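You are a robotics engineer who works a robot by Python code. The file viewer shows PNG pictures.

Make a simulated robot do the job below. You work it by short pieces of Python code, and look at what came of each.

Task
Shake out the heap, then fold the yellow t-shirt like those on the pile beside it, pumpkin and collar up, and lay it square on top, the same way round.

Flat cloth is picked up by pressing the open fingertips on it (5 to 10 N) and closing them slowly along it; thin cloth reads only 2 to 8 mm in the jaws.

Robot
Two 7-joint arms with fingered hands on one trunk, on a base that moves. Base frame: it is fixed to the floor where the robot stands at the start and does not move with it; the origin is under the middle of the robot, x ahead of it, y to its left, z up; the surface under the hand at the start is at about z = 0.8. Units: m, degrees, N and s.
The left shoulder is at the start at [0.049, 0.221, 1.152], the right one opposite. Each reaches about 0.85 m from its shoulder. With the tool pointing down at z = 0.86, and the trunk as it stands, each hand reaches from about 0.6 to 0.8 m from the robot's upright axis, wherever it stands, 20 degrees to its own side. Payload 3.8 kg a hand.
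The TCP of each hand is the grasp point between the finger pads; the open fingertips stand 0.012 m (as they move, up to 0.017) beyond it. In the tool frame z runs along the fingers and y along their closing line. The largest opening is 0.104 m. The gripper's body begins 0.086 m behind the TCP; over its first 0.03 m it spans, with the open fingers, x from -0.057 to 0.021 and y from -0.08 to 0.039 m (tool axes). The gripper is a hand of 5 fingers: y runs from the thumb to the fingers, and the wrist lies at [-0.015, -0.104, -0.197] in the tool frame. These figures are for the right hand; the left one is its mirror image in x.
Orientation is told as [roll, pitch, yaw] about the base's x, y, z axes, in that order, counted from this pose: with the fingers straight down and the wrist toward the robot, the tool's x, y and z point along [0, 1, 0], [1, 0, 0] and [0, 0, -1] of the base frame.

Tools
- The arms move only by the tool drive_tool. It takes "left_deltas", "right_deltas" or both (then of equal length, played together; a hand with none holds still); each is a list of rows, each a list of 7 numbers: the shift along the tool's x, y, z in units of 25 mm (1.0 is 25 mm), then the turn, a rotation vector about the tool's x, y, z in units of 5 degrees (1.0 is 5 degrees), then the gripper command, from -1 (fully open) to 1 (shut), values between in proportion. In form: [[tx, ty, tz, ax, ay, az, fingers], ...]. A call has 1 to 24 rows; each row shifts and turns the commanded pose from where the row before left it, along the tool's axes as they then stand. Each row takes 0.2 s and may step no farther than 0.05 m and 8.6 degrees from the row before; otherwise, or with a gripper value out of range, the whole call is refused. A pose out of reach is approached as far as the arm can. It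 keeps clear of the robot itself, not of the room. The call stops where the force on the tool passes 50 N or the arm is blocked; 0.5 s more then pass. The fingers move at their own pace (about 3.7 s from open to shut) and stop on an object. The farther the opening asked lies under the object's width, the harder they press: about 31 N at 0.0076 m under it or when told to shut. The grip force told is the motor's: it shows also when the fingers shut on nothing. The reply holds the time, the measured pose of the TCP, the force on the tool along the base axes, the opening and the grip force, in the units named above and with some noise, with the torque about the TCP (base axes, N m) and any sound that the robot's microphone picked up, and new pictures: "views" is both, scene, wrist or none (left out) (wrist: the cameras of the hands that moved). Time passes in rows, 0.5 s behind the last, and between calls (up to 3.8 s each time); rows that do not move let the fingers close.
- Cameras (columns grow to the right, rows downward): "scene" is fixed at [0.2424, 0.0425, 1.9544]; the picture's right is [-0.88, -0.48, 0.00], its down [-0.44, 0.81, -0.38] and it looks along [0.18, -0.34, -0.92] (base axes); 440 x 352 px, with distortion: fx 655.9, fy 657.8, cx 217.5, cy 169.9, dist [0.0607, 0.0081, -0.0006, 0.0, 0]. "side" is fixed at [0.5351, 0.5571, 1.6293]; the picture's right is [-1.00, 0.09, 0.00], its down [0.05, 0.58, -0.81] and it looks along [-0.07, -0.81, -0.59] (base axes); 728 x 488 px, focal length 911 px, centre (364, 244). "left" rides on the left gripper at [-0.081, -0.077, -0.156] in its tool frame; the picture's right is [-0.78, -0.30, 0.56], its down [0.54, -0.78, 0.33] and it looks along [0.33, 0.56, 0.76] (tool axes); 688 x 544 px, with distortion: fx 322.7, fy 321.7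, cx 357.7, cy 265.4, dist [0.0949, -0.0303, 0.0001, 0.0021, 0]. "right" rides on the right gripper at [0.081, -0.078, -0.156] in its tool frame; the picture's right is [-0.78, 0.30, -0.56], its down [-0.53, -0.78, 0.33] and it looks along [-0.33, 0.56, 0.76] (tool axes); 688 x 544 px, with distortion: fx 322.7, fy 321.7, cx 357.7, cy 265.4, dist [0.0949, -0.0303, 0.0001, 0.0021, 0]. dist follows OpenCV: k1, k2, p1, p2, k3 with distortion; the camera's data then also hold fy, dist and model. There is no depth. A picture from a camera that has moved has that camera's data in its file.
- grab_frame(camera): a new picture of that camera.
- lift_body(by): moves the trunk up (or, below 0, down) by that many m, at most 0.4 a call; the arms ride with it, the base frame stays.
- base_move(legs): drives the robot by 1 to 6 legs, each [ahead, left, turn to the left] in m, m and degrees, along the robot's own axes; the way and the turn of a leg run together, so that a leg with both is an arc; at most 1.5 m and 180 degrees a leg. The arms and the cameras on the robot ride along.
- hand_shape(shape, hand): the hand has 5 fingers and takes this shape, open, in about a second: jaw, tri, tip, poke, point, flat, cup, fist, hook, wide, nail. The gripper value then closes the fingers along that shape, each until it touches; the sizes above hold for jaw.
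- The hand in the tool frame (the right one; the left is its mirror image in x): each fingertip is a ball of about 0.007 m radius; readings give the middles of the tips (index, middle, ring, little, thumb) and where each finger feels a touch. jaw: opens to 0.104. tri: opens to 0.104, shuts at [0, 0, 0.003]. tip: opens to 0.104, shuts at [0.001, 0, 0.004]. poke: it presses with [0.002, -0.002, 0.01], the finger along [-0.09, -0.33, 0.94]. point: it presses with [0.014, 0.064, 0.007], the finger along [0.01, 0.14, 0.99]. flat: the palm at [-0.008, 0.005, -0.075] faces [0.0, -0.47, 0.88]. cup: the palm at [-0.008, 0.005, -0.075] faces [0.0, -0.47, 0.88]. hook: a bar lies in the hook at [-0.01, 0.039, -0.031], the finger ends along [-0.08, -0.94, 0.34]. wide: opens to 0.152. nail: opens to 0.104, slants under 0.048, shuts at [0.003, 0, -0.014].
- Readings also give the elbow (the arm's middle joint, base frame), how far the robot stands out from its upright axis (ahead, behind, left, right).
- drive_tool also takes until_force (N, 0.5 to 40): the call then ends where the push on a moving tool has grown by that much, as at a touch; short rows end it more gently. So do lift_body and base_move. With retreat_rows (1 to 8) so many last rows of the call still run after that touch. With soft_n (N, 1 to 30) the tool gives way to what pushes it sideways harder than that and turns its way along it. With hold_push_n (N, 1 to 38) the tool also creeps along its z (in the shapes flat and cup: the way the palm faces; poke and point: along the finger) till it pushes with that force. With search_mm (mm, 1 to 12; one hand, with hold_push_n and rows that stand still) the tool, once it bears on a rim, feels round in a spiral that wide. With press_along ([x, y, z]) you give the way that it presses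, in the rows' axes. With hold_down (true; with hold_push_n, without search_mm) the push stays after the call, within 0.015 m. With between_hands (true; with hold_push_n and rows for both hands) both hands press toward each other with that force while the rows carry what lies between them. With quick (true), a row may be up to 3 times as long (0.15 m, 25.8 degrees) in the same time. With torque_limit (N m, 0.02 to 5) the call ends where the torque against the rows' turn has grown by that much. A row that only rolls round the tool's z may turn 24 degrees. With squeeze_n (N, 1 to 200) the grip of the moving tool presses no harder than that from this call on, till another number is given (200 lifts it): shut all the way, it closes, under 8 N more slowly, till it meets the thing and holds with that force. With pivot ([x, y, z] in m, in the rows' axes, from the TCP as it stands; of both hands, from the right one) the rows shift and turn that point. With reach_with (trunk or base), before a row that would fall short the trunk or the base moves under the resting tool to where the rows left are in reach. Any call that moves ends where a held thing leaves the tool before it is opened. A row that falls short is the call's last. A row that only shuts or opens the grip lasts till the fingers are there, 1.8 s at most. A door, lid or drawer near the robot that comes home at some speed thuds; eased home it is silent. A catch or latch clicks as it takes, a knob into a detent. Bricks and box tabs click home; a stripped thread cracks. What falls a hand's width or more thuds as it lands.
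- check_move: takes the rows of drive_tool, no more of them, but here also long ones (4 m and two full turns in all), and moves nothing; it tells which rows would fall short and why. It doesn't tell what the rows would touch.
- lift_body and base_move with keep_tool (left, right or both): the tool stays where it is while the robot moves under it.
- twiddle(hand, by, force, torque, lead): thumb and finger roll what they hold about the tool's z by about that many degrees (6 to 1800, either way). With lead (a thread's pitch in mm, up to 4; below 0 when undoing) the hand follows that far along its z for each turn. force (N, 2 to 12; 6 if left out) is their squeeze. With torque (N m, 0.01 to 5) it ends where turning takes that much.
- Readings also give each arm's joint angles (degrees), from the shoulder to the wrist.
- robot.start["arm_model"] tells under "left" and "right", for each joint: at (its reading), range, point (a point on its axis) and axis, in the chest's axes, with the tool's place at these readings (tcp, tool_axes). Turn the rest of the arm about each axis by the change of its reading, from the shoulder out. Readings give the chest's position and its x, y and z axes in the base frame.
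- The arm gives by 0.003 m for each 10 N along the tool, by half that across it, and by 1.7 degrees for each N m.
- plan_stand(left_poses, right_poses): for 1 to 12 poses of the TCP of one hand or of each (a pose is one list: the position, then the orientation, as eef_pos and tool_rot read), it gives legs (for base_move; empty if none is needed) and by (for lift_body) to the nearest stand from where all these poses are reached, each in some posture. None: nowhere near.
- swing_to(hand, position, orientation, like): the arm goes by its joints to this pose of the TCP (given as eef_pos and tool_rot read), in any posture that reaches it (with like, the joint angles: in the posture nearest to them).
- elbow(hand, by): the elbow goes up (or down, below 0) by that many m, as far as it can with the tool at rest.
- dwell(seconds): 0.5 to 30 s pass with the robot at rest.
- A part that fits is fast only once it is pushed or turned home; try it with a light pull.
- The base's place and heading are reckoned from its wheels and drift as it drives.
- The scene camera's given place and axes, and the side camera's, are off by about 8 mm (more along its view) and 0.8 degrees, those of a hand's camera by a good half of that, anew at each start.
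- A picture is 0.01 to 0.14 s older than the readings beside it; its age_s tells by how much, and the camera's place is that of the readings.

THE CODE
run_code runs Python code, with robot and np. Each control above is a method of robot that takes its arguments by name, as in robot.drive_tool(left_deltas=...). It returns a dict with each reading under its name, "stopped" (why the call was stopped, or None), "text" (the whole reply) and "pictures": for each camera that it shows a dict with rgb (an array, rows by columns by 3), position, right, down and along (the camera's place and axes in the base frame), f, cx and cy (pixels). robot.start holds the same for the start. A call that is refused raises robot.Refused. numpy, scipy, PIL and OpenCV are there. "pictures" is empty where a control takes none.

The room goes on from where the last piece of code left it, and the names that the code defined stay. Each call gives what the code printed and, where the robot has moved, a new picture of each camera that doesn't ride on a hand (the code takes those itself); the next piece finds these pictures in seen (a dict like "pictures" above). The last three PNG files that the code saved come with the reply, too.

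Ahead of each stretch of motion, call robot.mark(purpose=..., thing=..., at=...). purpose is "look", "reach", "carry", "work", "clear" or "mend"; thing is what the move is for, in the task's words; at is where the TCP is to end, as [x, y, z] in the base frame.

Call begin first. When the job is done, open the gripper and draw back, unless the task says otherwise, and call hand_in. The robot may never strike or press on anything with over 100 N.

Request:
begin()

```text
The code runs in /workdir/runs/start0.
t: 0.0
left_eef_pos: [0.4322, -0.0261, 1.0632]
left_tool_rot: [0.0, -0.3, 0.4]
left_wrist_force: [0.0, 0.0, 0.0]
left_moment: [0.0, 0.0, 0.0]
left_width: 0.1036
left_grip_force: 0.1
left_shape: jaw
left_fingertips: [[-0.0063, 0.0584, 0.003], [0.0112, 0.0593, 0.0039], [0.0283, 0.06, -0.0003], [0.0434, 0.0571, -0.0192], [-0.0001, -0.0587, 0.0022]]
left_joint angles: [110.0, 24.3, -82.0, 116.4, 68.4, -97.7, 89.4]
left_elbow: [0.3201, 0.315, 1.2149]
right_eef_pos: [0.3442, -0.3994, 1.09]
right_tool_rot: [0.3, 0.5, 0.0]
right_wrist_force: [0.0, 0.0, 0.0]
right_moment: [0.0, 0.0, 0.0]
right_width: 0.1036
right_grip_force: 0.1
right_shape: jaw
right_fingertips: [[0.0064, 0.0574, 0.0026], [-0.011, 0.0594, 0.0038], [-0.0281, 0.0586, -0.0003], [-0.0434, 0.057, -0.0191], [-0.0007, -0.0592, 0.0016]]
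right_joint angles: [60.2, 133.8, -39.4, 132.6, 115.6, -51.8, 12.1]
right_elbow: [-0.0868, -0.4449, 1.285]
trunk travel left (down, up): [-0.23, 0.226]
robot x, y, heading: [0.0033, -0.0035, -0.0]
stands out: [0.51, 0.32, 0.37, 0.52]
chest position: [0.0095, -0.0001, 1.1574]
chest axes: [[0.9908, 0.0, -0.1352], [0.0, 1.0, 0.0001], [0.1352, -0.0001, 0.9908]]
at 0 s; pictures: scene, side
```

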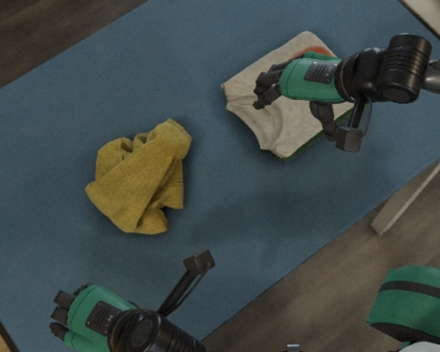

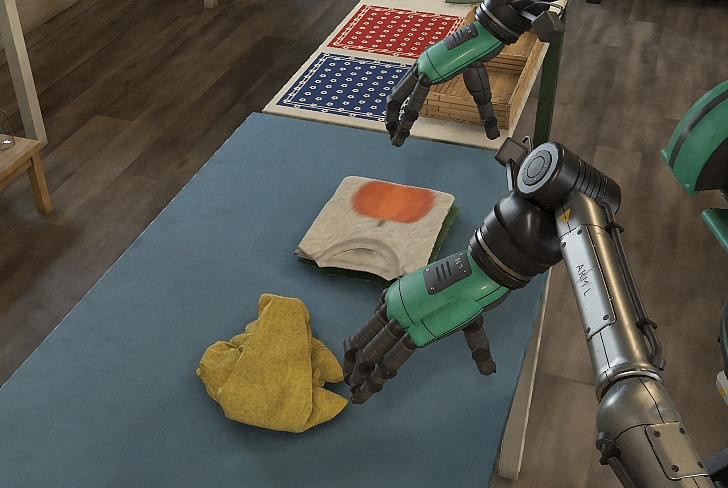

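```python
import numpy as np, cv2, json
from PIL import Image
print(robot.start.keys())
print(robot.start['arm_model'])
P={}
for c in ['scene','side','left','right']:
    r=robot.grab_frame(camera=c)
    p=r['pictures'][c]
    P[c]=p
    print(c,{k:v for k,v in p.items() if k!='rgb'})
def save(img,name,s=1):
    im=Image.fromarray(np.asarray(img).astype(np.uint8))
    if s!=1: im=im.resize((int(im.width*s),int(im.height*s)),Image.BICUBIC)
    im.save(name)
save(P['left']['rgb'],'left.png',1.5);save(P['right']['rgb'],'right.png',1.5);save(P['scene']['rgb'],'scene.png',3)
print([m for m in dir(robot) if not m.startswith('_')])
```

```text
dict_keys(['stopped', 'text', 't', 'left_eef_pos', 'left_tool_rot', 'left_wrist_force', 'left_moment', 'left_width', 'left_grip_force', 'left_shape', 'left_fingertips', 'left_joint angles', 'left_elbow', 'right_eef_pos', 'right_tool_rot', 'right_wrist_force', 'right_moment', 'right_width', 'right_grip_force', 'right_shape', 'right_fingertips', 'right_joint angles', 'right_elbow', 'trunk travel left (down, up)', 'robot x, y, heading', 'stands out', 'chest position', 'chest axes', 'pictures', 'arm_model'])
{'left': {'at': [110.05, 24.29, -82.04, 116.43, 68.37, -97.7, 89.38], 'range': [[-66.0, 170.0], [-23.0, 147.0], [-147.0, 147.0], [2.0, 144.0], [-164.0, 164.0], [-115.0, 115.0], [-172.0, 172.0]], 'point': [[0.0398, 0.1522, 0.0002], [0.0398, 0.2212, 0.0002], [0.1148, 0.2572, 0.0276], [0.2997, 0.3146, 0.0995], [0.3183, 0.2096, 0.1221], [0.3002, -0.0115, 0.145], [0.3392, -0.0113, 0.1061]], 'axis': [[0.0, -1.0, 0.0001], [-0.3429, 0.0001, 0.9394], [-0.8562, -0.4113, -0.3125], [0.3931, -0.1264, -0.9108], [0.081, 0.9914, -0.1026], [-0.7065, -0.0155, -0.7076], [-0.7076, -0.0041, 0.7066]], 'slides': [False, False, False, False, False, False, False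], 'tcp': [0.4313, -0.0258, -0.0357], 'tool_axes': [[-0.0063, 1.0, -0.0005], [0.9901, 0.0063, 0.1399], [0.1399, 0.0004, -0.9902]]}, 'right': {'at': [60.18, 133.8, -39.35, 132.57, 115.61, -51.76, 12.1], 'range': [[-66.0, 170.0], [-23.0, 147.0], [-147.0, 147.0], [2.0, 144.0], [-164.0, 164.0], [-115.0, 115.0], [-172.0, 172.0]], 'point': [[0.0398, -0.152, 0.0003], [0.0398, -0.221, 0.0003], [-0.0128, -0.2842, 0.0304], [-0.1125, -0.4447, 0.1139], [-0.0069, -0.4519, 0.1401], [0.2121, -0.4151, 0.161], [0.2505, -0.4149, 0.1216]], 'axis': [[0.0, -1.0, 0.0001], [-0.4971, -0.0001, -0.8677], [-0.6006, -0.7217, 0.3441], [-0.169, 0.5353, 0.8276], [0.9818, 0.165, 0.0938], [0.1509, -0.9784, 0.1414], [0.6981, 0.0042, -0.716]], 'slides': [False, False, False, False, False, False, False], 'tcp': [0.3406, -0.3991, -0.0213], 'tool_axes': [[-0.0008, 1.0, 0.005], [0.9919, 0.0002, 0.1267], [0.1267, 0.0051, -0.9919]]}}
scene {'position': array([0.2424, 0.0425, 1.9544]), 'right': array([-0.8773, -0.4799,  0.    ]), 'down': array([-0.4431,  0.81  , -0.3842]), 'along': array([ 0.1844, -0.3371, -0.9232]), 'f': 655.9, 'cx': 217.5, 'cy': 169.9, 'fy': 657.8, 'dist': array([ 0.0607,  0.0081, -0.0006,  0.    ,  0.    ]), 'model': 'radial', 'age_s': 0.056}
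side {'position': array([0.5351, 0.5571, 1.6293]), 'right': array([-0.9958,  0.0914,  0.    ]), 'down': array([ 0.0535,  0.5829, -0.8108]), 'along': array([-0.0741, -0.8074, -0.5853]), 'f': 910.6, 'cx': 364.0, 'cy': 244.0, 'age_s': 0.033}
left {'position': array([ 0.3538, -0.1079,  1.2198]), 'right': array([-0.2892, -0.7781, -0.5576]), 'down': array([-0.779 ,  0.5298, -0.3354]), 'along': array([ 0.5563,  0.3374, -0.7594]), 'f': 322.7, 'cx': 357.7, 'cy': 265.4, 'fy': 321.7, 'dist': array([ 0.0949, -0.0303,  0.0001,  0.0021,  0.    ]), 'model': 'radial', 'age_s': 0.046}
right {'position': array([ 0.2693, -0.3189,  1.2466]), 'right': array([ 0.3017, -0.7786,  0.5504]), 'down': array([-0.7799, -0.5335, -0.3272]), 'along': array([ 0.5484, -0.3304, -0.7681]), 'f': 322.7, 'cx': 357.7, 'cy': 265.4, 'fy': 321.7, 'dist': array([ 0.0949, -0.0303,  0.0001,  0.0021,  0.    ]), 'model': 'radial', 'age_s': 0.022}
['Refused', 'start']
at 0 s; pictures: left.png, right.png, scene.png
```

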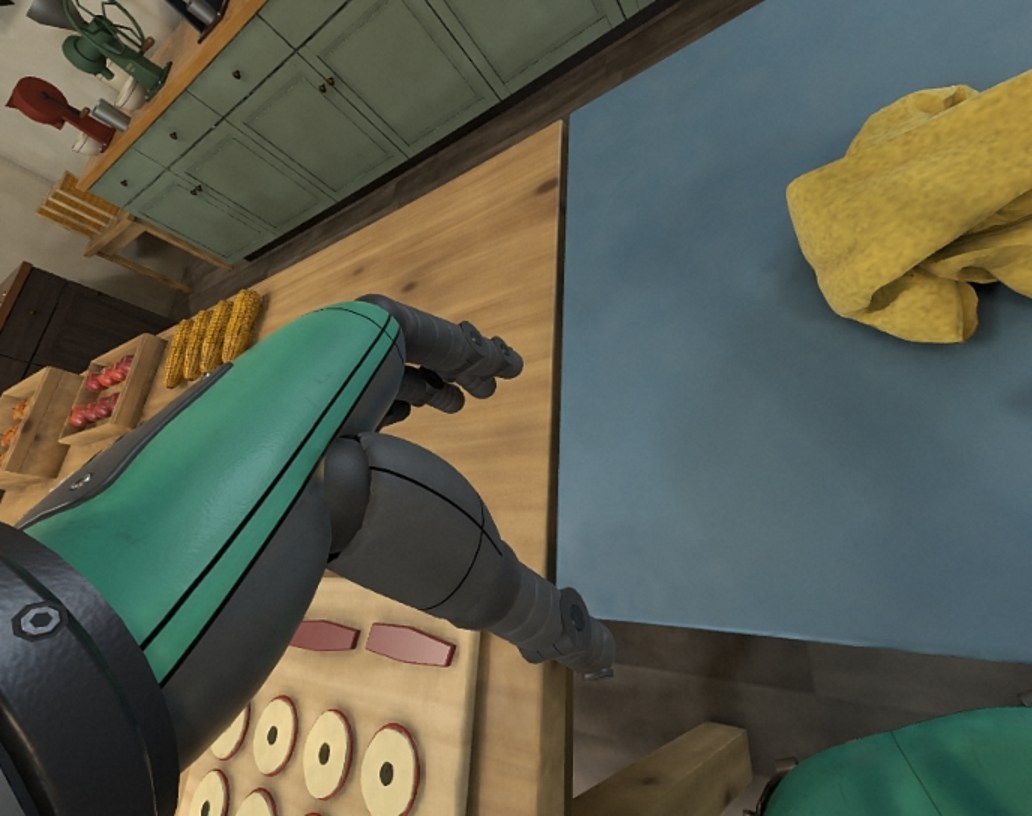

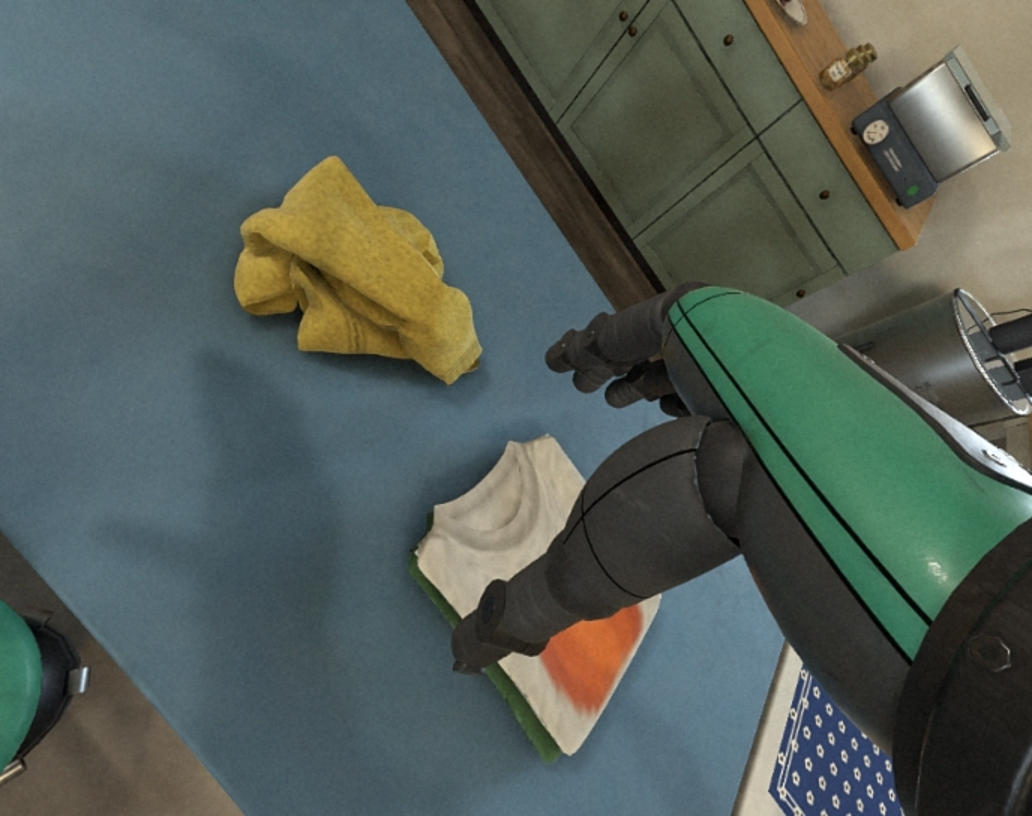

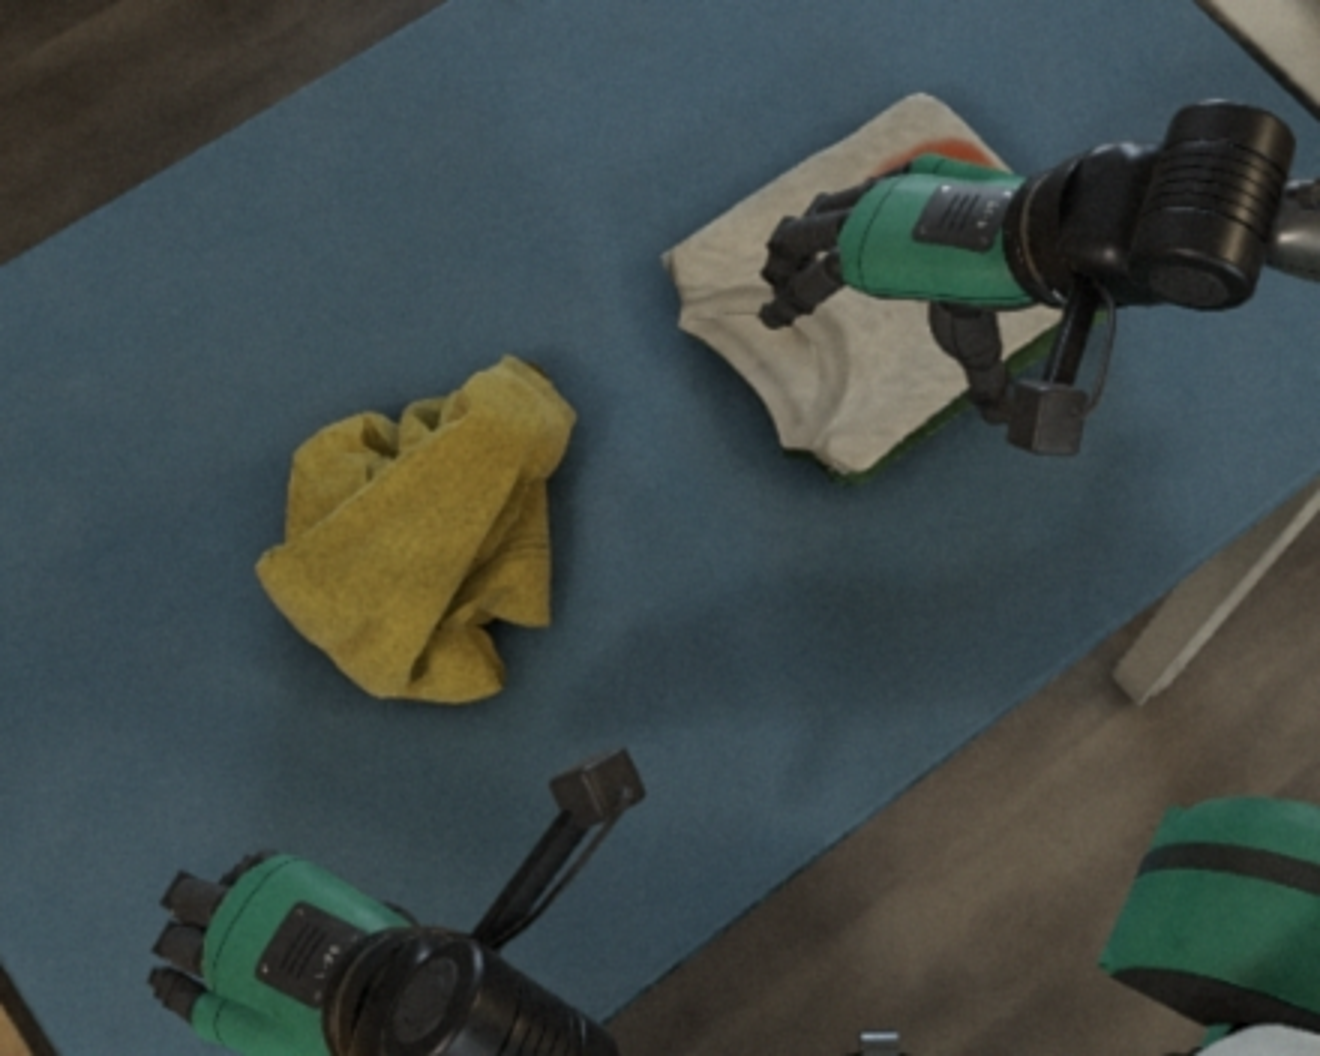

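```python
from PIL import ImageDraw
def cam_R(p): 
    R=np.array([p['right'],p['down'],p['along']],float)
    u,s,vt=np.linalg.svd(R); return u@vt
def Kmat(p): return np.array([[p['f'],0,p['cx']],[0,p.get('fy',p['f']),p['cy']],[0,0,1.]])
def proj(p,X):
    X=np.asarray(X,float); sh=X.shape[:-1]
    Y=(X.reshape(-1,3)-p['position'])@cam_R(p).T
    x=Y[:,0]/Y[:,2]; y=Y[:,1]/Y[:,2]
    d=p.get('dist',None)
    if d is not None:
        k1,k2,p1,p2,k3=d; r2=x*x+y*y
        bad=r2>2.6
        f=1+k1*r2+k2*r2**2+k3*r2**3
        x,y=x*f+2*p1*x*y+p2*(r2+2*x*x), y*f+p1*(r2+2*y*y)+2*p2*x*y
        x[bad]=99
    x[Y[:,2]<0.01]=99
    return np.stack([x*p['f']+p['cx'],y*p.get('fy',p['f'])+p['cy']],-1).reshape(*sh,2)
def ray(p,uv):
    uv=np.array(uv,float).reshape(1,1,2)
    d=p.get('dist',None)
    n=cv2.undistortPoints(uv,Kmat(p),np.zeros(5) if d is None else np.array(d,float)).ravel()
    v=cam_R(p).T@np.array([n[0],n[1],1.]); return v/np.linalg.norm(v)
def onz(p,uv,z):
    v=ray(p,uv); return p['position']+v*(z-p['position'][2])/v[2]
def tri(*obs):
    A=np.zeros((3,3));b=np.zeros(3)
    for p,uv in obs:
        v=ray(p,uv);M=np.eye(3)-np.outer(v,v);A+=M;b+=M@p['position']
    X=np.linalg.solve(A,b)
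    return X,[float(np.linalg.norm(np.cross(X-p['position'],ray(p,uv)))) for p,uv in obs]
def ortho(p,z=0.8,xr=(0.1,0.9),yr=(-0.85,0.35),res=0.001,grid=0.05,gain=1.0):
    # picture: up = +x, left = +y
    xs=np.arange(xr[1],xr[0],-res); ys=np.arange(yr[1],yr[0],-res)
    X,Y=np.meshgrid(xs,ys,indexing='ij')
    uv=proj(p,np.stack([X,Y,np.full_like(X,z)],-1)).astype(np.float32)
    im=cv2.remap(np.asarray(p['rgb']),uv[...,0],uv[...,1],cv2.INTER_CUBIC)
    im=np.clip(im*float(gain),0,255).astype(np.uint8)
    if grid:
        im0=im.copy()
        for x in np.arange(np.ceil(xr[0]/grid-1e-6)*grid,xr[1],grid):
            r=int(round((xr[1]-x)/res)); cv2.line(im,(0,r),(im.shape[1],r),(255,255,255),1)
        for y in np.arange(np.ceil(yr[0]/grid-1e-6)*grid,yr[1],grid):
            c=int(round((yr[1]-y)/res)); cv2.line(im,(c,0),(c,im.shape[0]),(255,255,255),1)
        im=cv2.addWeighted(im,0.22,im0,0.78,0)
        for x in np.arange(np.ceil(xr[0]/grid-1e-6)*grid,xr[1],grid):
            r=int(round((xr[1]-x)/res)); cv2.putText(im,'%.2f'%x,(2,r+4),0,0.4,(255,255,0),1)
        for y in np.arange(np.ceil(yr[0]/grid-1e-6)*grid,yr[1],grid):
            c=int(round((yr[1]-y)/res)); cv2.putText(im,'%.2f'%y,(c-18,12),0,0.38,(255,255,0),1)
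    return im
save(ortho(P['scene'],gain=1.5),'o1.png');save(ortho(P['side']),'o2.png');save(ortho(P['right']),'o3.png')
```

```text
at 0 s; pictures: o1.png, o2.png, o3.png
```

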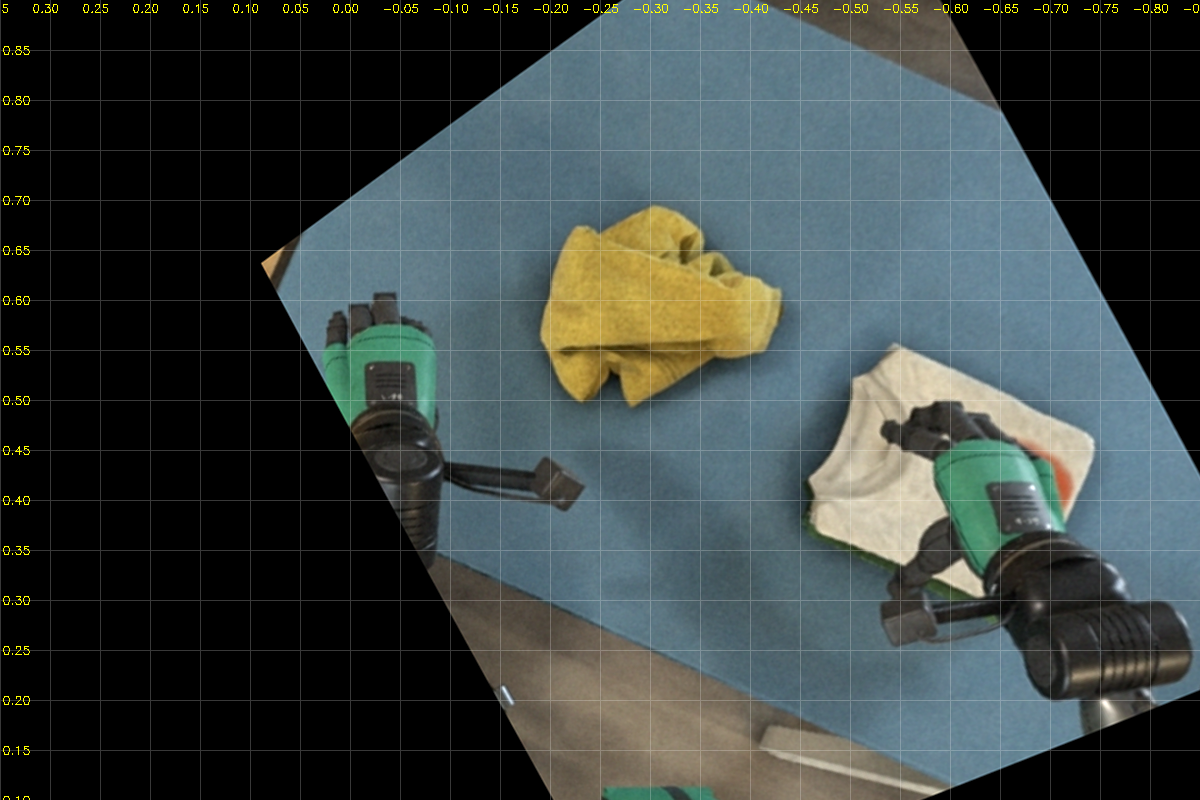

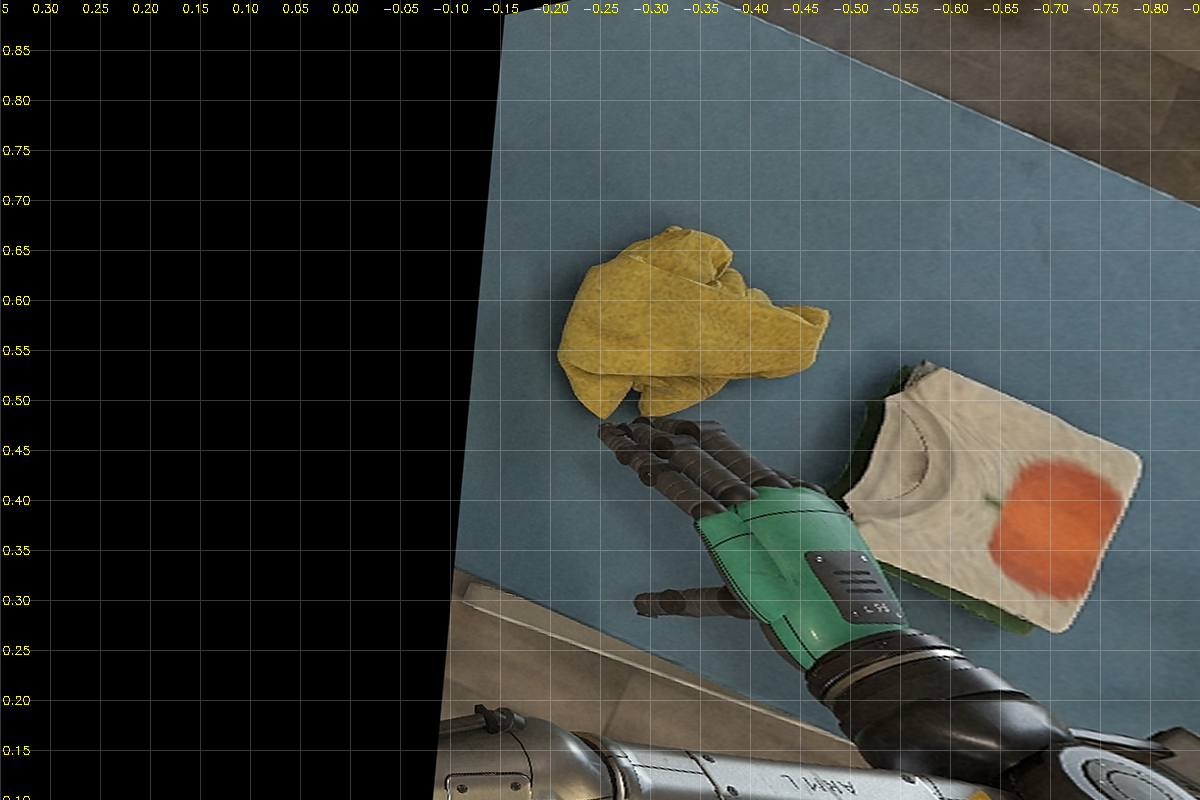

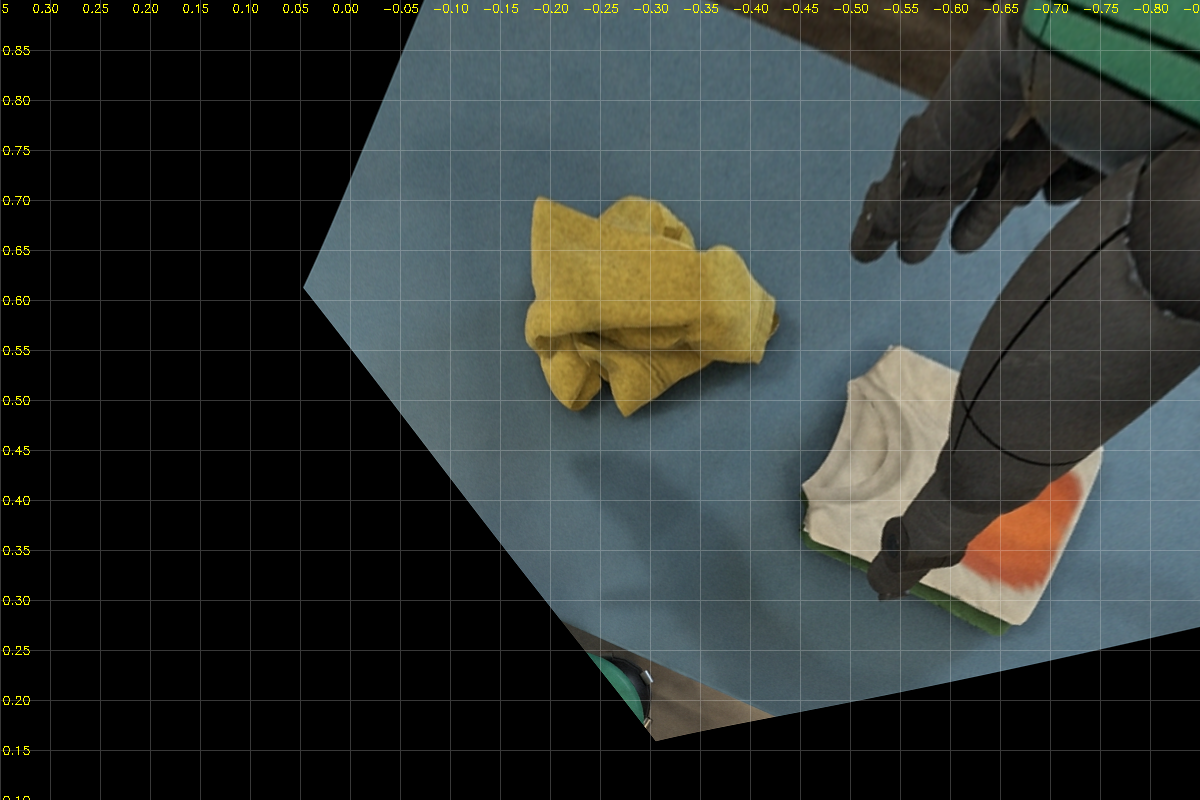

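```python
def avg(c,n=6):
    ps=[robot.grab_frame(camera=c)['pictures'][c] for i in range(n)]
    p=dict(ps[-1]); p['rgb']=np.mean([q['rgb'].astype(float) for q in ps],0).round().astype(np.uint8); return p
def crop(p,box,s,name,gain=1.0,ticks=20):
    x0,y0,x1,y1=box
    im=np.asarray(p['rgb'])[y0:y1,x0:x1]
    im=cv2.resize(im,None,fx=s,fy=s,interpolation=cv2.INTER_CUBIC)
    im=np.clip(im*float(gain),0,255).astype(np.uint8)
    if ticks:
        for x in range((x0//ticks+1)*ticks,x1,ticks):
            c=int((x-x0+0.5)*s); cv2.line(im,(c,0),(c,8),(255,255,0),1); cv2.putText(im,str(x),(c-12,20),0,0.4,(255,255,0),1)
        for y in range((y0//ticks+1)*ticks,y1,ticks):
            r=int((y-y0+0.5)*s); cv2.line(im,(0,r),(8,r),(255,255,0),1); cv2.putText(im,str(y),(10,r+4),0,0.4,(255,255,0),1)
    if name: save(im,name)
    return im
P={c:avg(c) for c in ['scene','side','left','right']}
P0=dict(P)
crop(P['side'],(180,160,480,440),4,'a.png')
crop(P['right'],(140,85,460,520),3,'b.png')
crop(P['left'],(480,20,688,260),4,'c.png')
```

```text
at 0 s; pictures: a.png, b.png, c.png
```

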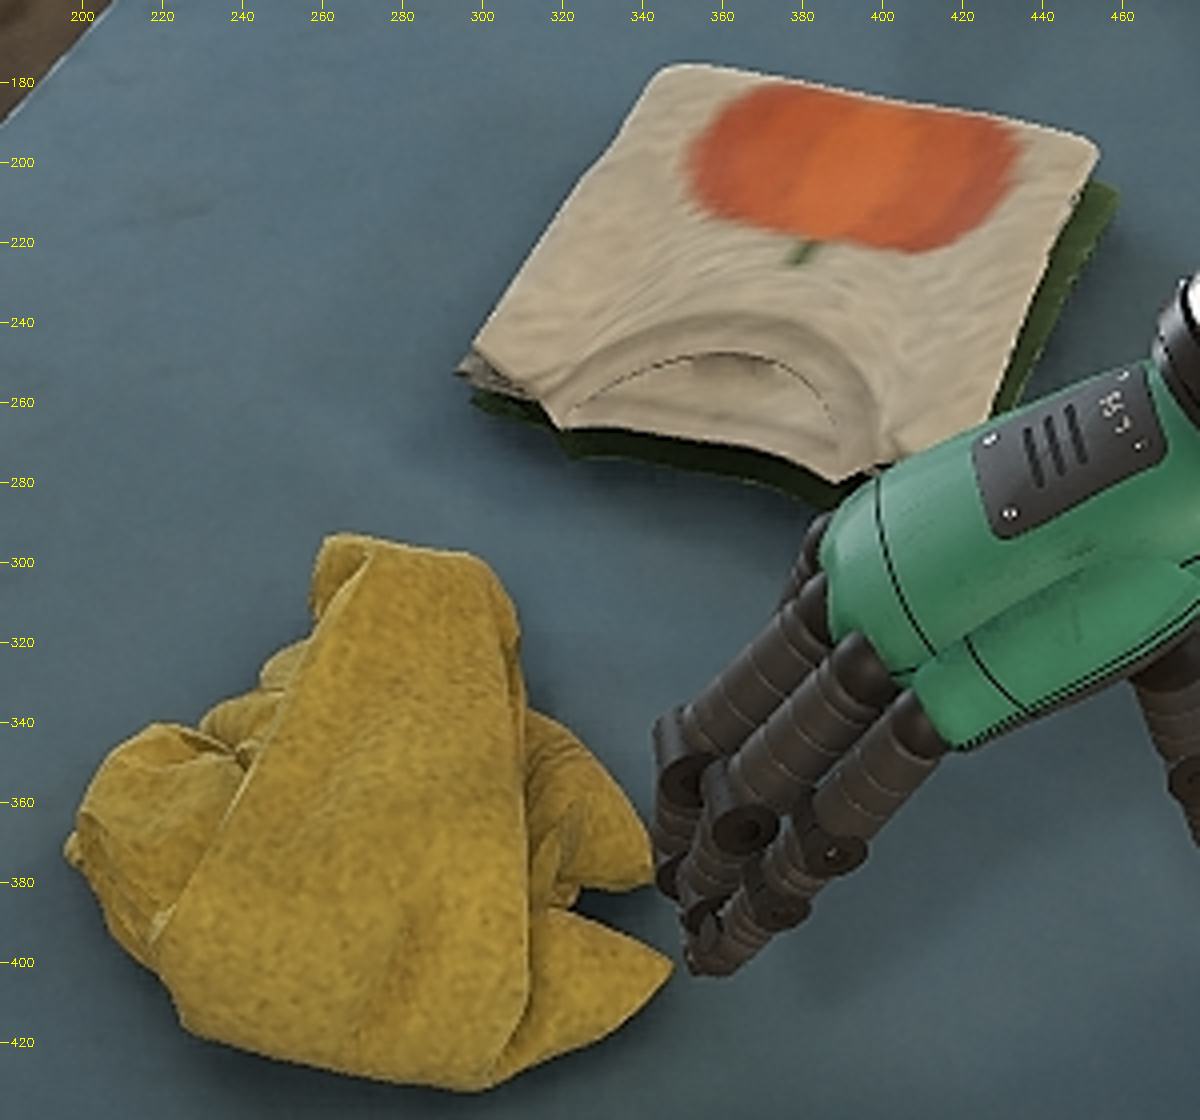

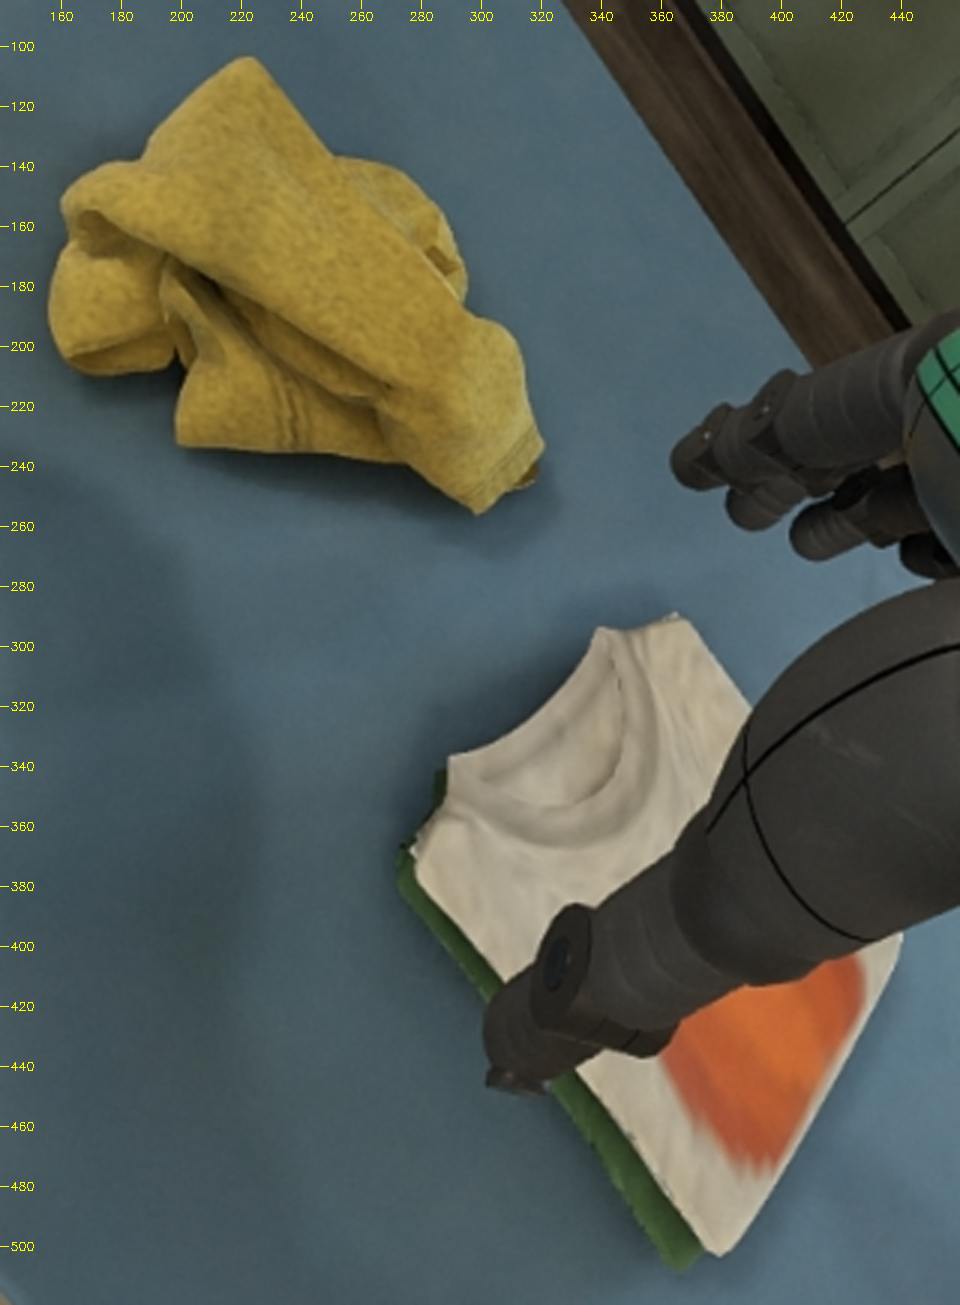

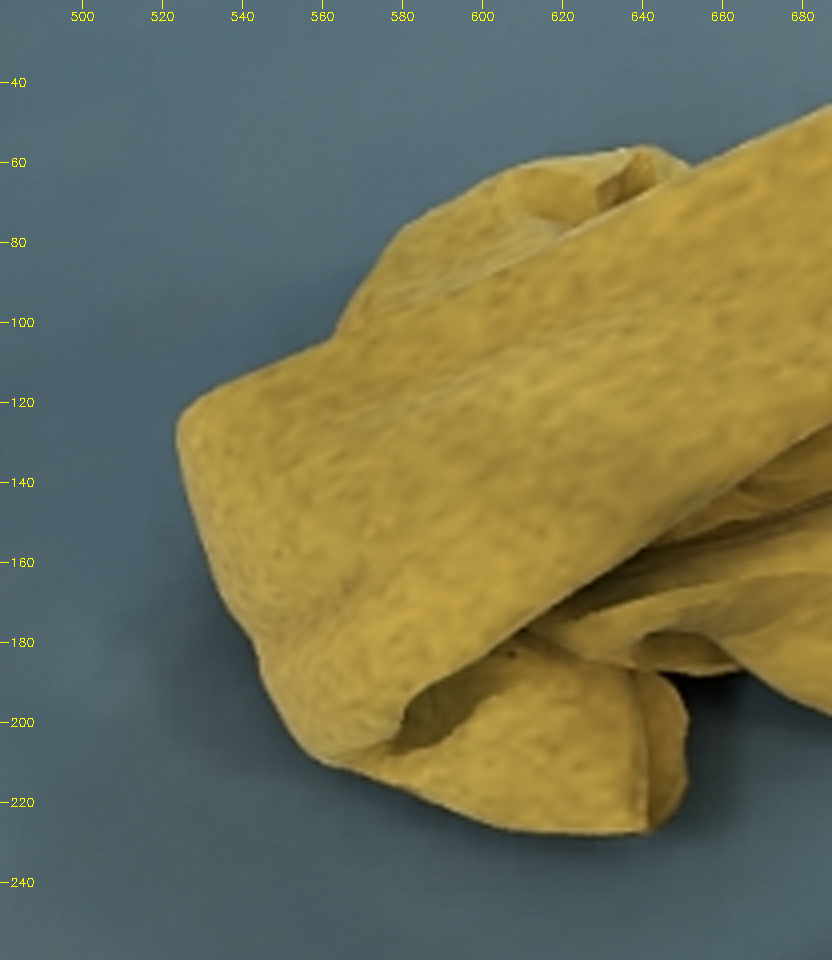

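```python
pts={
'collarFar':{'side':(320.0,266.4),'right':(338.8,293.3),'scene':(226.2,108.0)},
'collarNear':{'side':(387.8,279.6),'right':(288.6,336.4),'scene':(260.6,148.5)},
'shFar':{'side':(293.2,252.2),'right':(364.8,289.0),'scene':(220.2,85.3)},
'heapTip1':{'side':(342.5,380.5),'right':(198,232.5),'scene':(182.8,208.3)},
'heapTip2':{'side':(347.3,400.3),'right':(162,203.5),'scene':(166.8,228.8),'left':(641,226.7)},
'heapTip3':{'side':(216.5,395),'right':(222,103.5),'scene':(85.5,188.5),'left':(524,124)},
'hemA':{'side':(271,298),'right':(320.3,233),'scene':(169,118.3)},
'hemB':{'side':(297,297.5),'right':(298.5,255.3),'scene':(191.8,138)},
}
for k,o in pts.items():
    X,e=tri(*[(P[c],uv) for c,uv in o.items()])
    print(k,X.round(3),np.round(e,3))
    for a,b in [('scene','right'),('side','right'),('side','scene')]:
        X,e=tri((P[a],o[a]),(P[b],o[b])); print('    ',a,b,X.round(3),np.round(e,4))
th=np.radians(-24.7)
def ortho2(p,z=0.8,ur=(0.3,1.05),vr=(-0.85,0.42),res=0.001,grid=0.05,gain=1.0):
    q=dict(p); c,s=np.cos(th),np.sin(th); Rz=np.array([[c,s,0],[-s,c,0],[0,0,1]])
    for k in ['position','right','down','along']: q[k]=Rz@np.asarray(p[k])
    return ortho(q,z,ur,vr,res,grid,gain)
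save(ortho2(P['scene'],gain=1.5),'o1.png');save(ortho2(P['side']),'o2.png');save(ortho2(P['left']),'o3.png')
```

```text
collarFar [ 0.505 -0.485  0.836] [0.003 0.006 0.007]
     scene right [ 0.521 -0.501  0.799] [0.0029 0.0029]
     side right [ 0.501 -0.485  0.836] [0.0025 0.0025]
     side scene [ 0.507 -0.481  0.844] [0.0042 0.0042]
collarNear [ 0.409 -0.441  0.84 ] [0.002 0.007 0.006]
     scene right [ 0.418 -0.454  0.801] [0.0044 0.0044]
     side right [ 0.407 -0.441  0.839] [0.004 0.004]
     side scene [ 0.412 -0.437  0.846] [0.002 0.002]
shFar [ 0.541 -0.527  0.832] [0.003 0.006 0.006]
     scene right [ 0.557 -0.544  0.796] [0.0012 0.0012]
     side right [ 0.538 -0.527  0.832] [0.0036 0.0036]
     side scene [ 0.542 -0.52   0.842] [0.0026 0.0026]
heapTip1 [ 0.485 -0.276  0.811] [0.002 0.007 0.005]
     scene right [ 0.488 -0.277  0.801] [0.0055 0.0055]
     side right [ 0.482 -0.276  0.81 ] [0.0042 0.0042]
     side scene [ 0.488 -0.275  0.816] [0.0017 0.0017]
heapTip2 [ 0.486 -0.227  0.828] [0.002 0.006 0.007 0.004]
     scene right [ 0.491 -0.225  0.814] [0.0053 0.0053]
     side right [ 0.482 -0.227  0.827] [0.0022 0.0022]
     side scene [ 0.487 -0.222  0.836] [0.0036 0.0036]
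heapTip3 [ 0.639 -0.209  0.871] [0.004 0.006 0.006 0.005]
     scene right [ 0.645 -0.208  0.863] [0.0052 0.0052]
     side right [ 0.635 -0.207  0.87 ] [0.0014 0.0014]
     side scene [ 0.64  -0.208  0.873] [0.0047 0.0047]
hemA [ 0.581 -0.414  0.841] [0.008 0.009 0.015]
     scene right [ 0.611 -0.43   0.789] [0.0041 0.0041]
     side right [ 0.572 -0.415  0.84 ] [0.0018 0.0018]
     side scene [ 0.581 -0.401  0.859] [0.0095 0.0095]
hemB [ 0.533 -0.404  0.837] [0.011 0.014 0.008]
     scene right [ 0.55  -0.415  0.787] [0.0046 0.0046]
     side right [ 0.529 -0.407  0.836] [0.0119 0.0119]
     side scene [ 0.536 -0.392  0.858] [0.0023 0.0023]
at 0 s; pictures: o1.png, o2.png, o3.png
```

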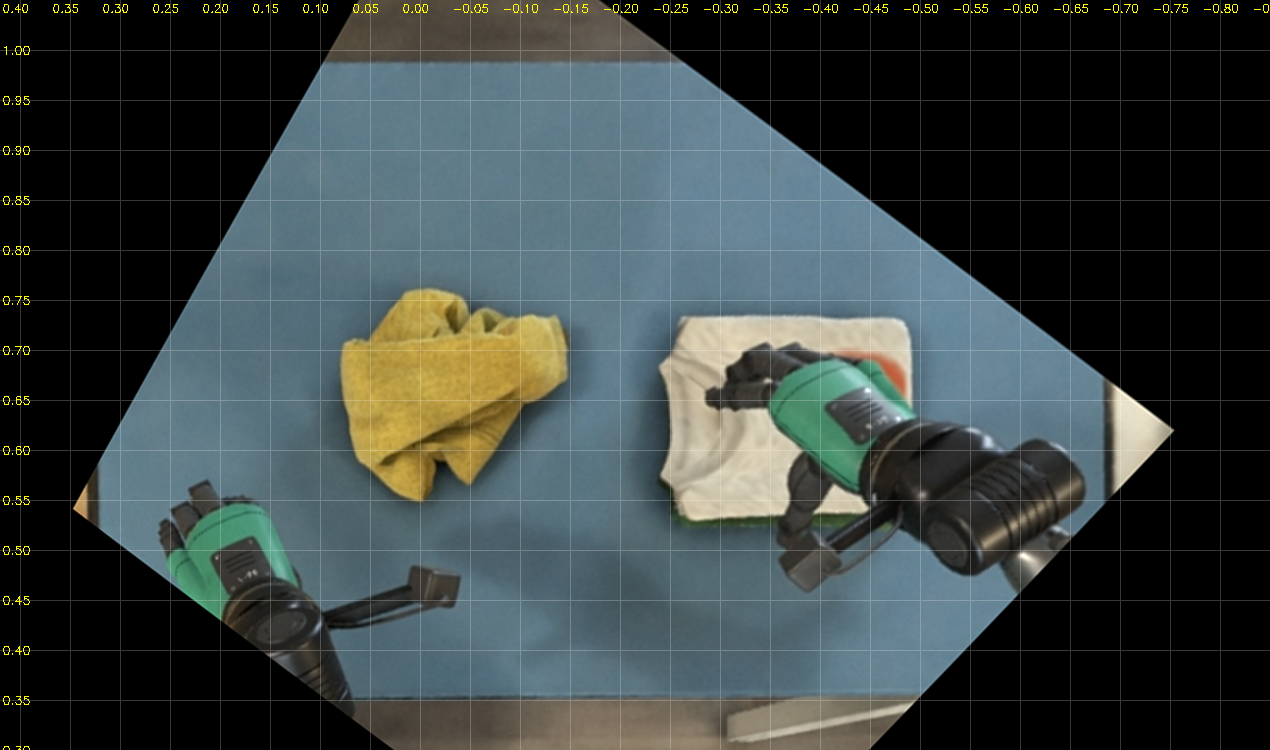

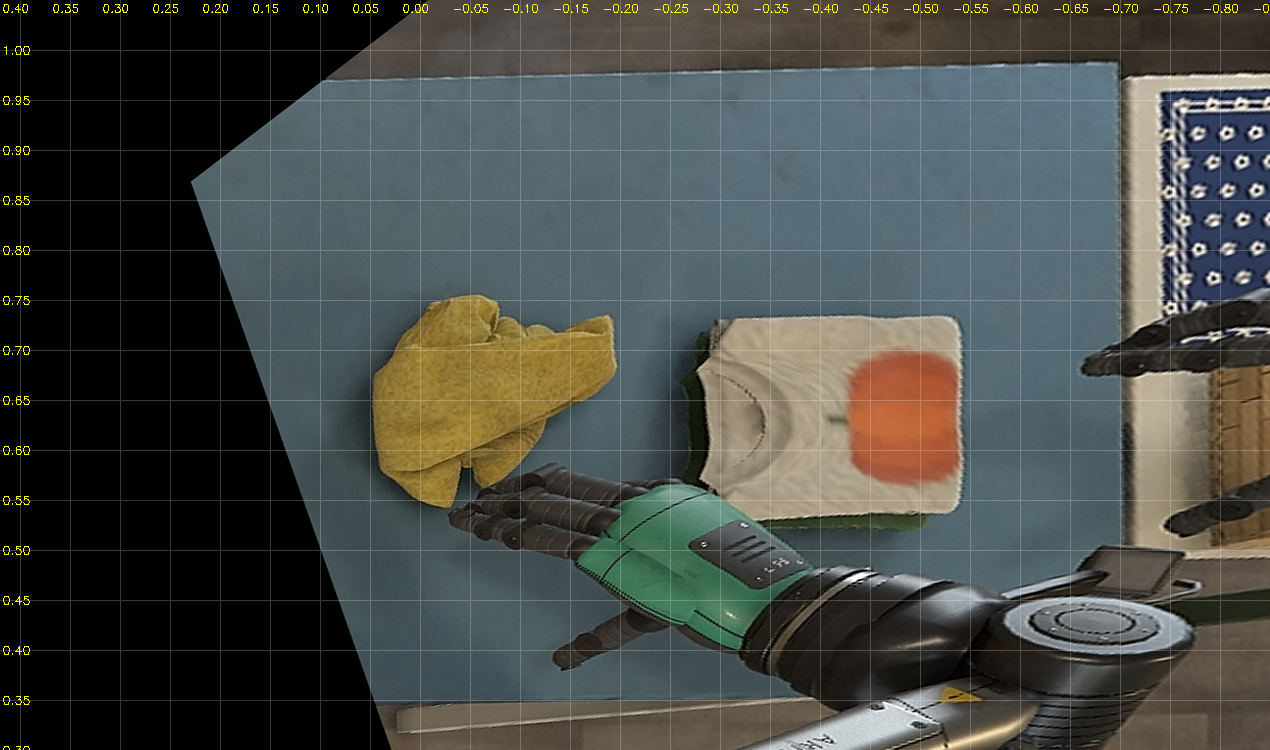

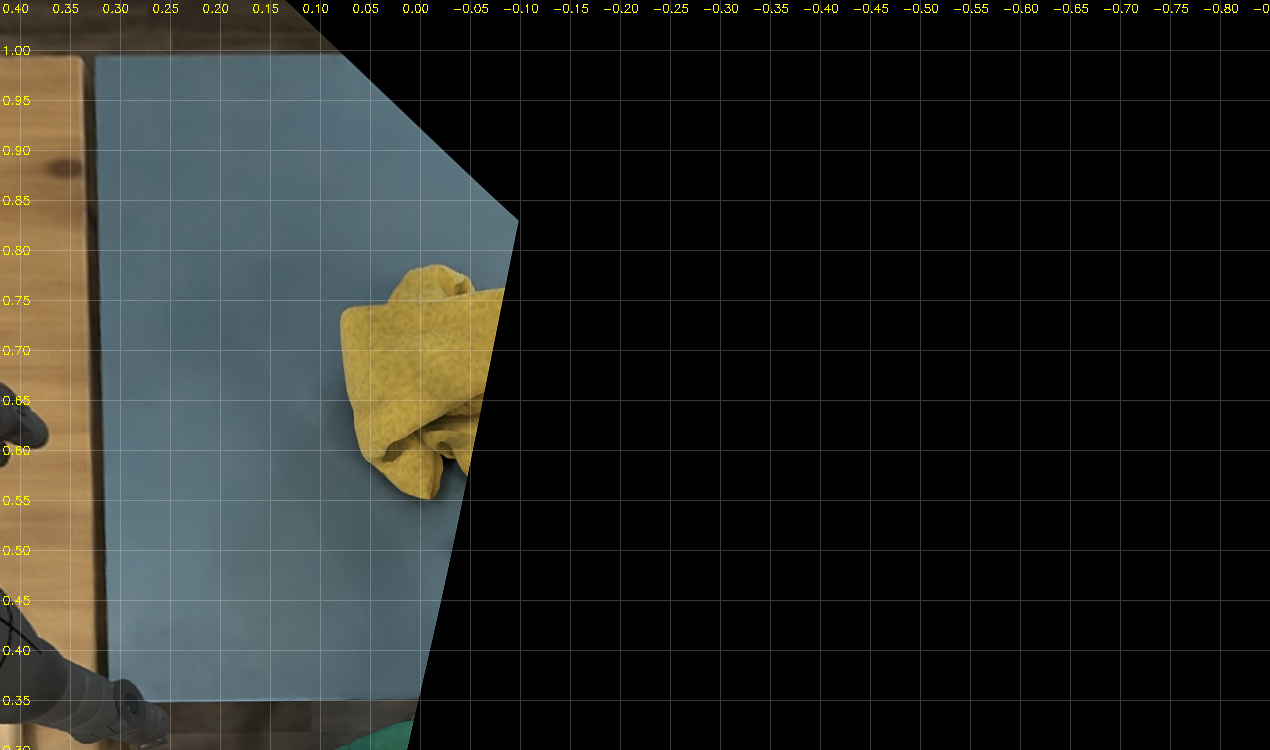

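```python
from scipy.spatial.transform import Rotation as Rot, Slerp
from scipy.optimize import least_squares
R0=np.array([[0,1,0],[1,0,0],[0,0,-1.]]).T
def rpy2R(r): return Rot.from_euler('xyz',r,degrees=True).as_matrix()@R0
def R2rpy(R): return Rot.from_matrix(R@R0.T).as_euler('xyz',degrees=True)
S=robot.start
AM=S['arm_model']
def fk(h,q,full=False):
    m=AM[h]; R=np.eye(3); t=np.zeros(3); pts=[]
    for i in range(7):
        a=np.array(m['axis'][i]);a/=np.linalg.norm(a); p=np.array(m['point'][i])
        pts.append(R@p+t)
        Ri=Rot.from_rotvec(a*np.radians(q[i]-m['at'][i])).as_matrix()
        t=R@(p-Ri@p)+t; R=R@Ri
    pos=R@np.array(m['tcp'])+t; Rt=R@np.array(m['tool_axes']).T
    return (pos,Rt,np.array(pts)) if full else (pos,Rt)
for h in ['left','right']:
    p,R,pts_=fk(h,S[h+'_joint angles'],True)
    C=np.array(S['chest axes']).T; c=np.array(S['chest position'])
    print(h,c+C@p,R2rpy(C@R),S[h+'_eef_pos'],S[h+'_tool_rot'])
    print((pts_@C.T+c).round(3))
print(S['text'])
r=robot.check_move(right_deltas=[[0,8,10,0,0,0,-1]]); print(r['text'])
```

```text
left [ 0.43202384 -0.02591799  1.06364055] [-0.02888817 -0.20458424  0.40425354] [0.4322, -0.0261, 1.0632] [0.0, -0.3, 0.4]
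[[ 0.049  0.152  1.152]
 [ 0.049  0.221  1.152]
 [ 0.127  0.257  1.169]
 [ 0.32   0.315  1.215]
 [ 0.341  0.21   1.235]
 [ 0.327 -0.012  1.261]
 [ 0.36  -0.011  1.217]]
right [ 0.34380046 -0.39915754  1.08984518] [0.30607093 0.56068726 0.00987558] [0.3442, -0.3994, 1.09] [0.3, 0.5, 0.0]
[[ 4.900e-02 -1.520e-01  1.152e+00]
 [ 4.900e-02 -2.210e-01  1.152e+00]
 [ 1.000e-03 -2.840e-01  1.189e+00]
 [-8.700e-02 -4.450e-01  1.285e+00]
 [ 2.200e-02 -4.520e-01  1.297e+00]
 [ 2.410e-01 -4.150e-01  1.288e+00]
 [ 2.740e-01 -4.150e-01  1.244e+00]]
t: 0.0
left_eef_pos: [0.4322, -0.0261, 1.0632]
left_tool_rot: [0.0, -0.3, 0.4]
left_wrist_force: [0.0, 0.0, 0.0]
left_moment: [0.0, 0.0, 0.0]
left_width: 0.1036
left_grip_force: 0.1
left_shape: jaw
left_fingertips: [[-0.0063, 0.0584, 0.003], [0.0112, 0.0593, 0.0039], [0.0283, 0.06, -0.0003], [0.0434, 0.0571, -0.0192], [-0.0001, -0.0587, 0.0022]]
left_joint angles: [110.0, 24.3, -82.0, 116.4, 68.4, -97.7, 89.4]
left_elbow: [0.3201, 0.315, 1.2149]
right_eef_pos: [0.3442, -0.3994, 1.09]
right_tool_rot: [0.3, 0.5, 0.0]
right_wrist_force: [0.0, 0.0, 0.0]
right_moment: [0.0, 0.0, 0.0]
right_width: 0.1036
right_grip_force: 0.1
right_shape: jaw
right_fingertips: [[0.0064, 0.0574, 0.0026], [-0.011, 0.0594, 0.0038], [-0.0281, 0.0586, -0.0003], [-0.0434, 0.057, -0.0191], [-0.0007, -0.0592, 0.0016]]
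right_joint angles: [60.2, 133.8, -39.4, 132.6, 115.6, -51.8, 12.1]
right_elbow: [-0.0868, -0.4449, 1.285]
trunk travel left (down, up): [-0.23, 0.226]
robot x, y, heading: [0.0033, -0.0035, -0.0]
stands out: [0.51, 0.32, 0.37, 0.52]
chest position: [0.0095, -0.0001, 1.1574]
chest axes: [[0.9908, 0.0, -0.1352], [0.0, 1.0, 0.0001], [0.1352, -0.0001, 0.9908]]
every row is in reach
right fingertips at the last pose, as now bent (base frame): [[0.6, -0.392, 0.835], [0.601, -0.409, 0.834], [0.601, -0.426, 0.838], [0.599, -0.441, 0.857], [0.483, -0.398, 0.837]]
at 0 s; pictures: scene, side
```

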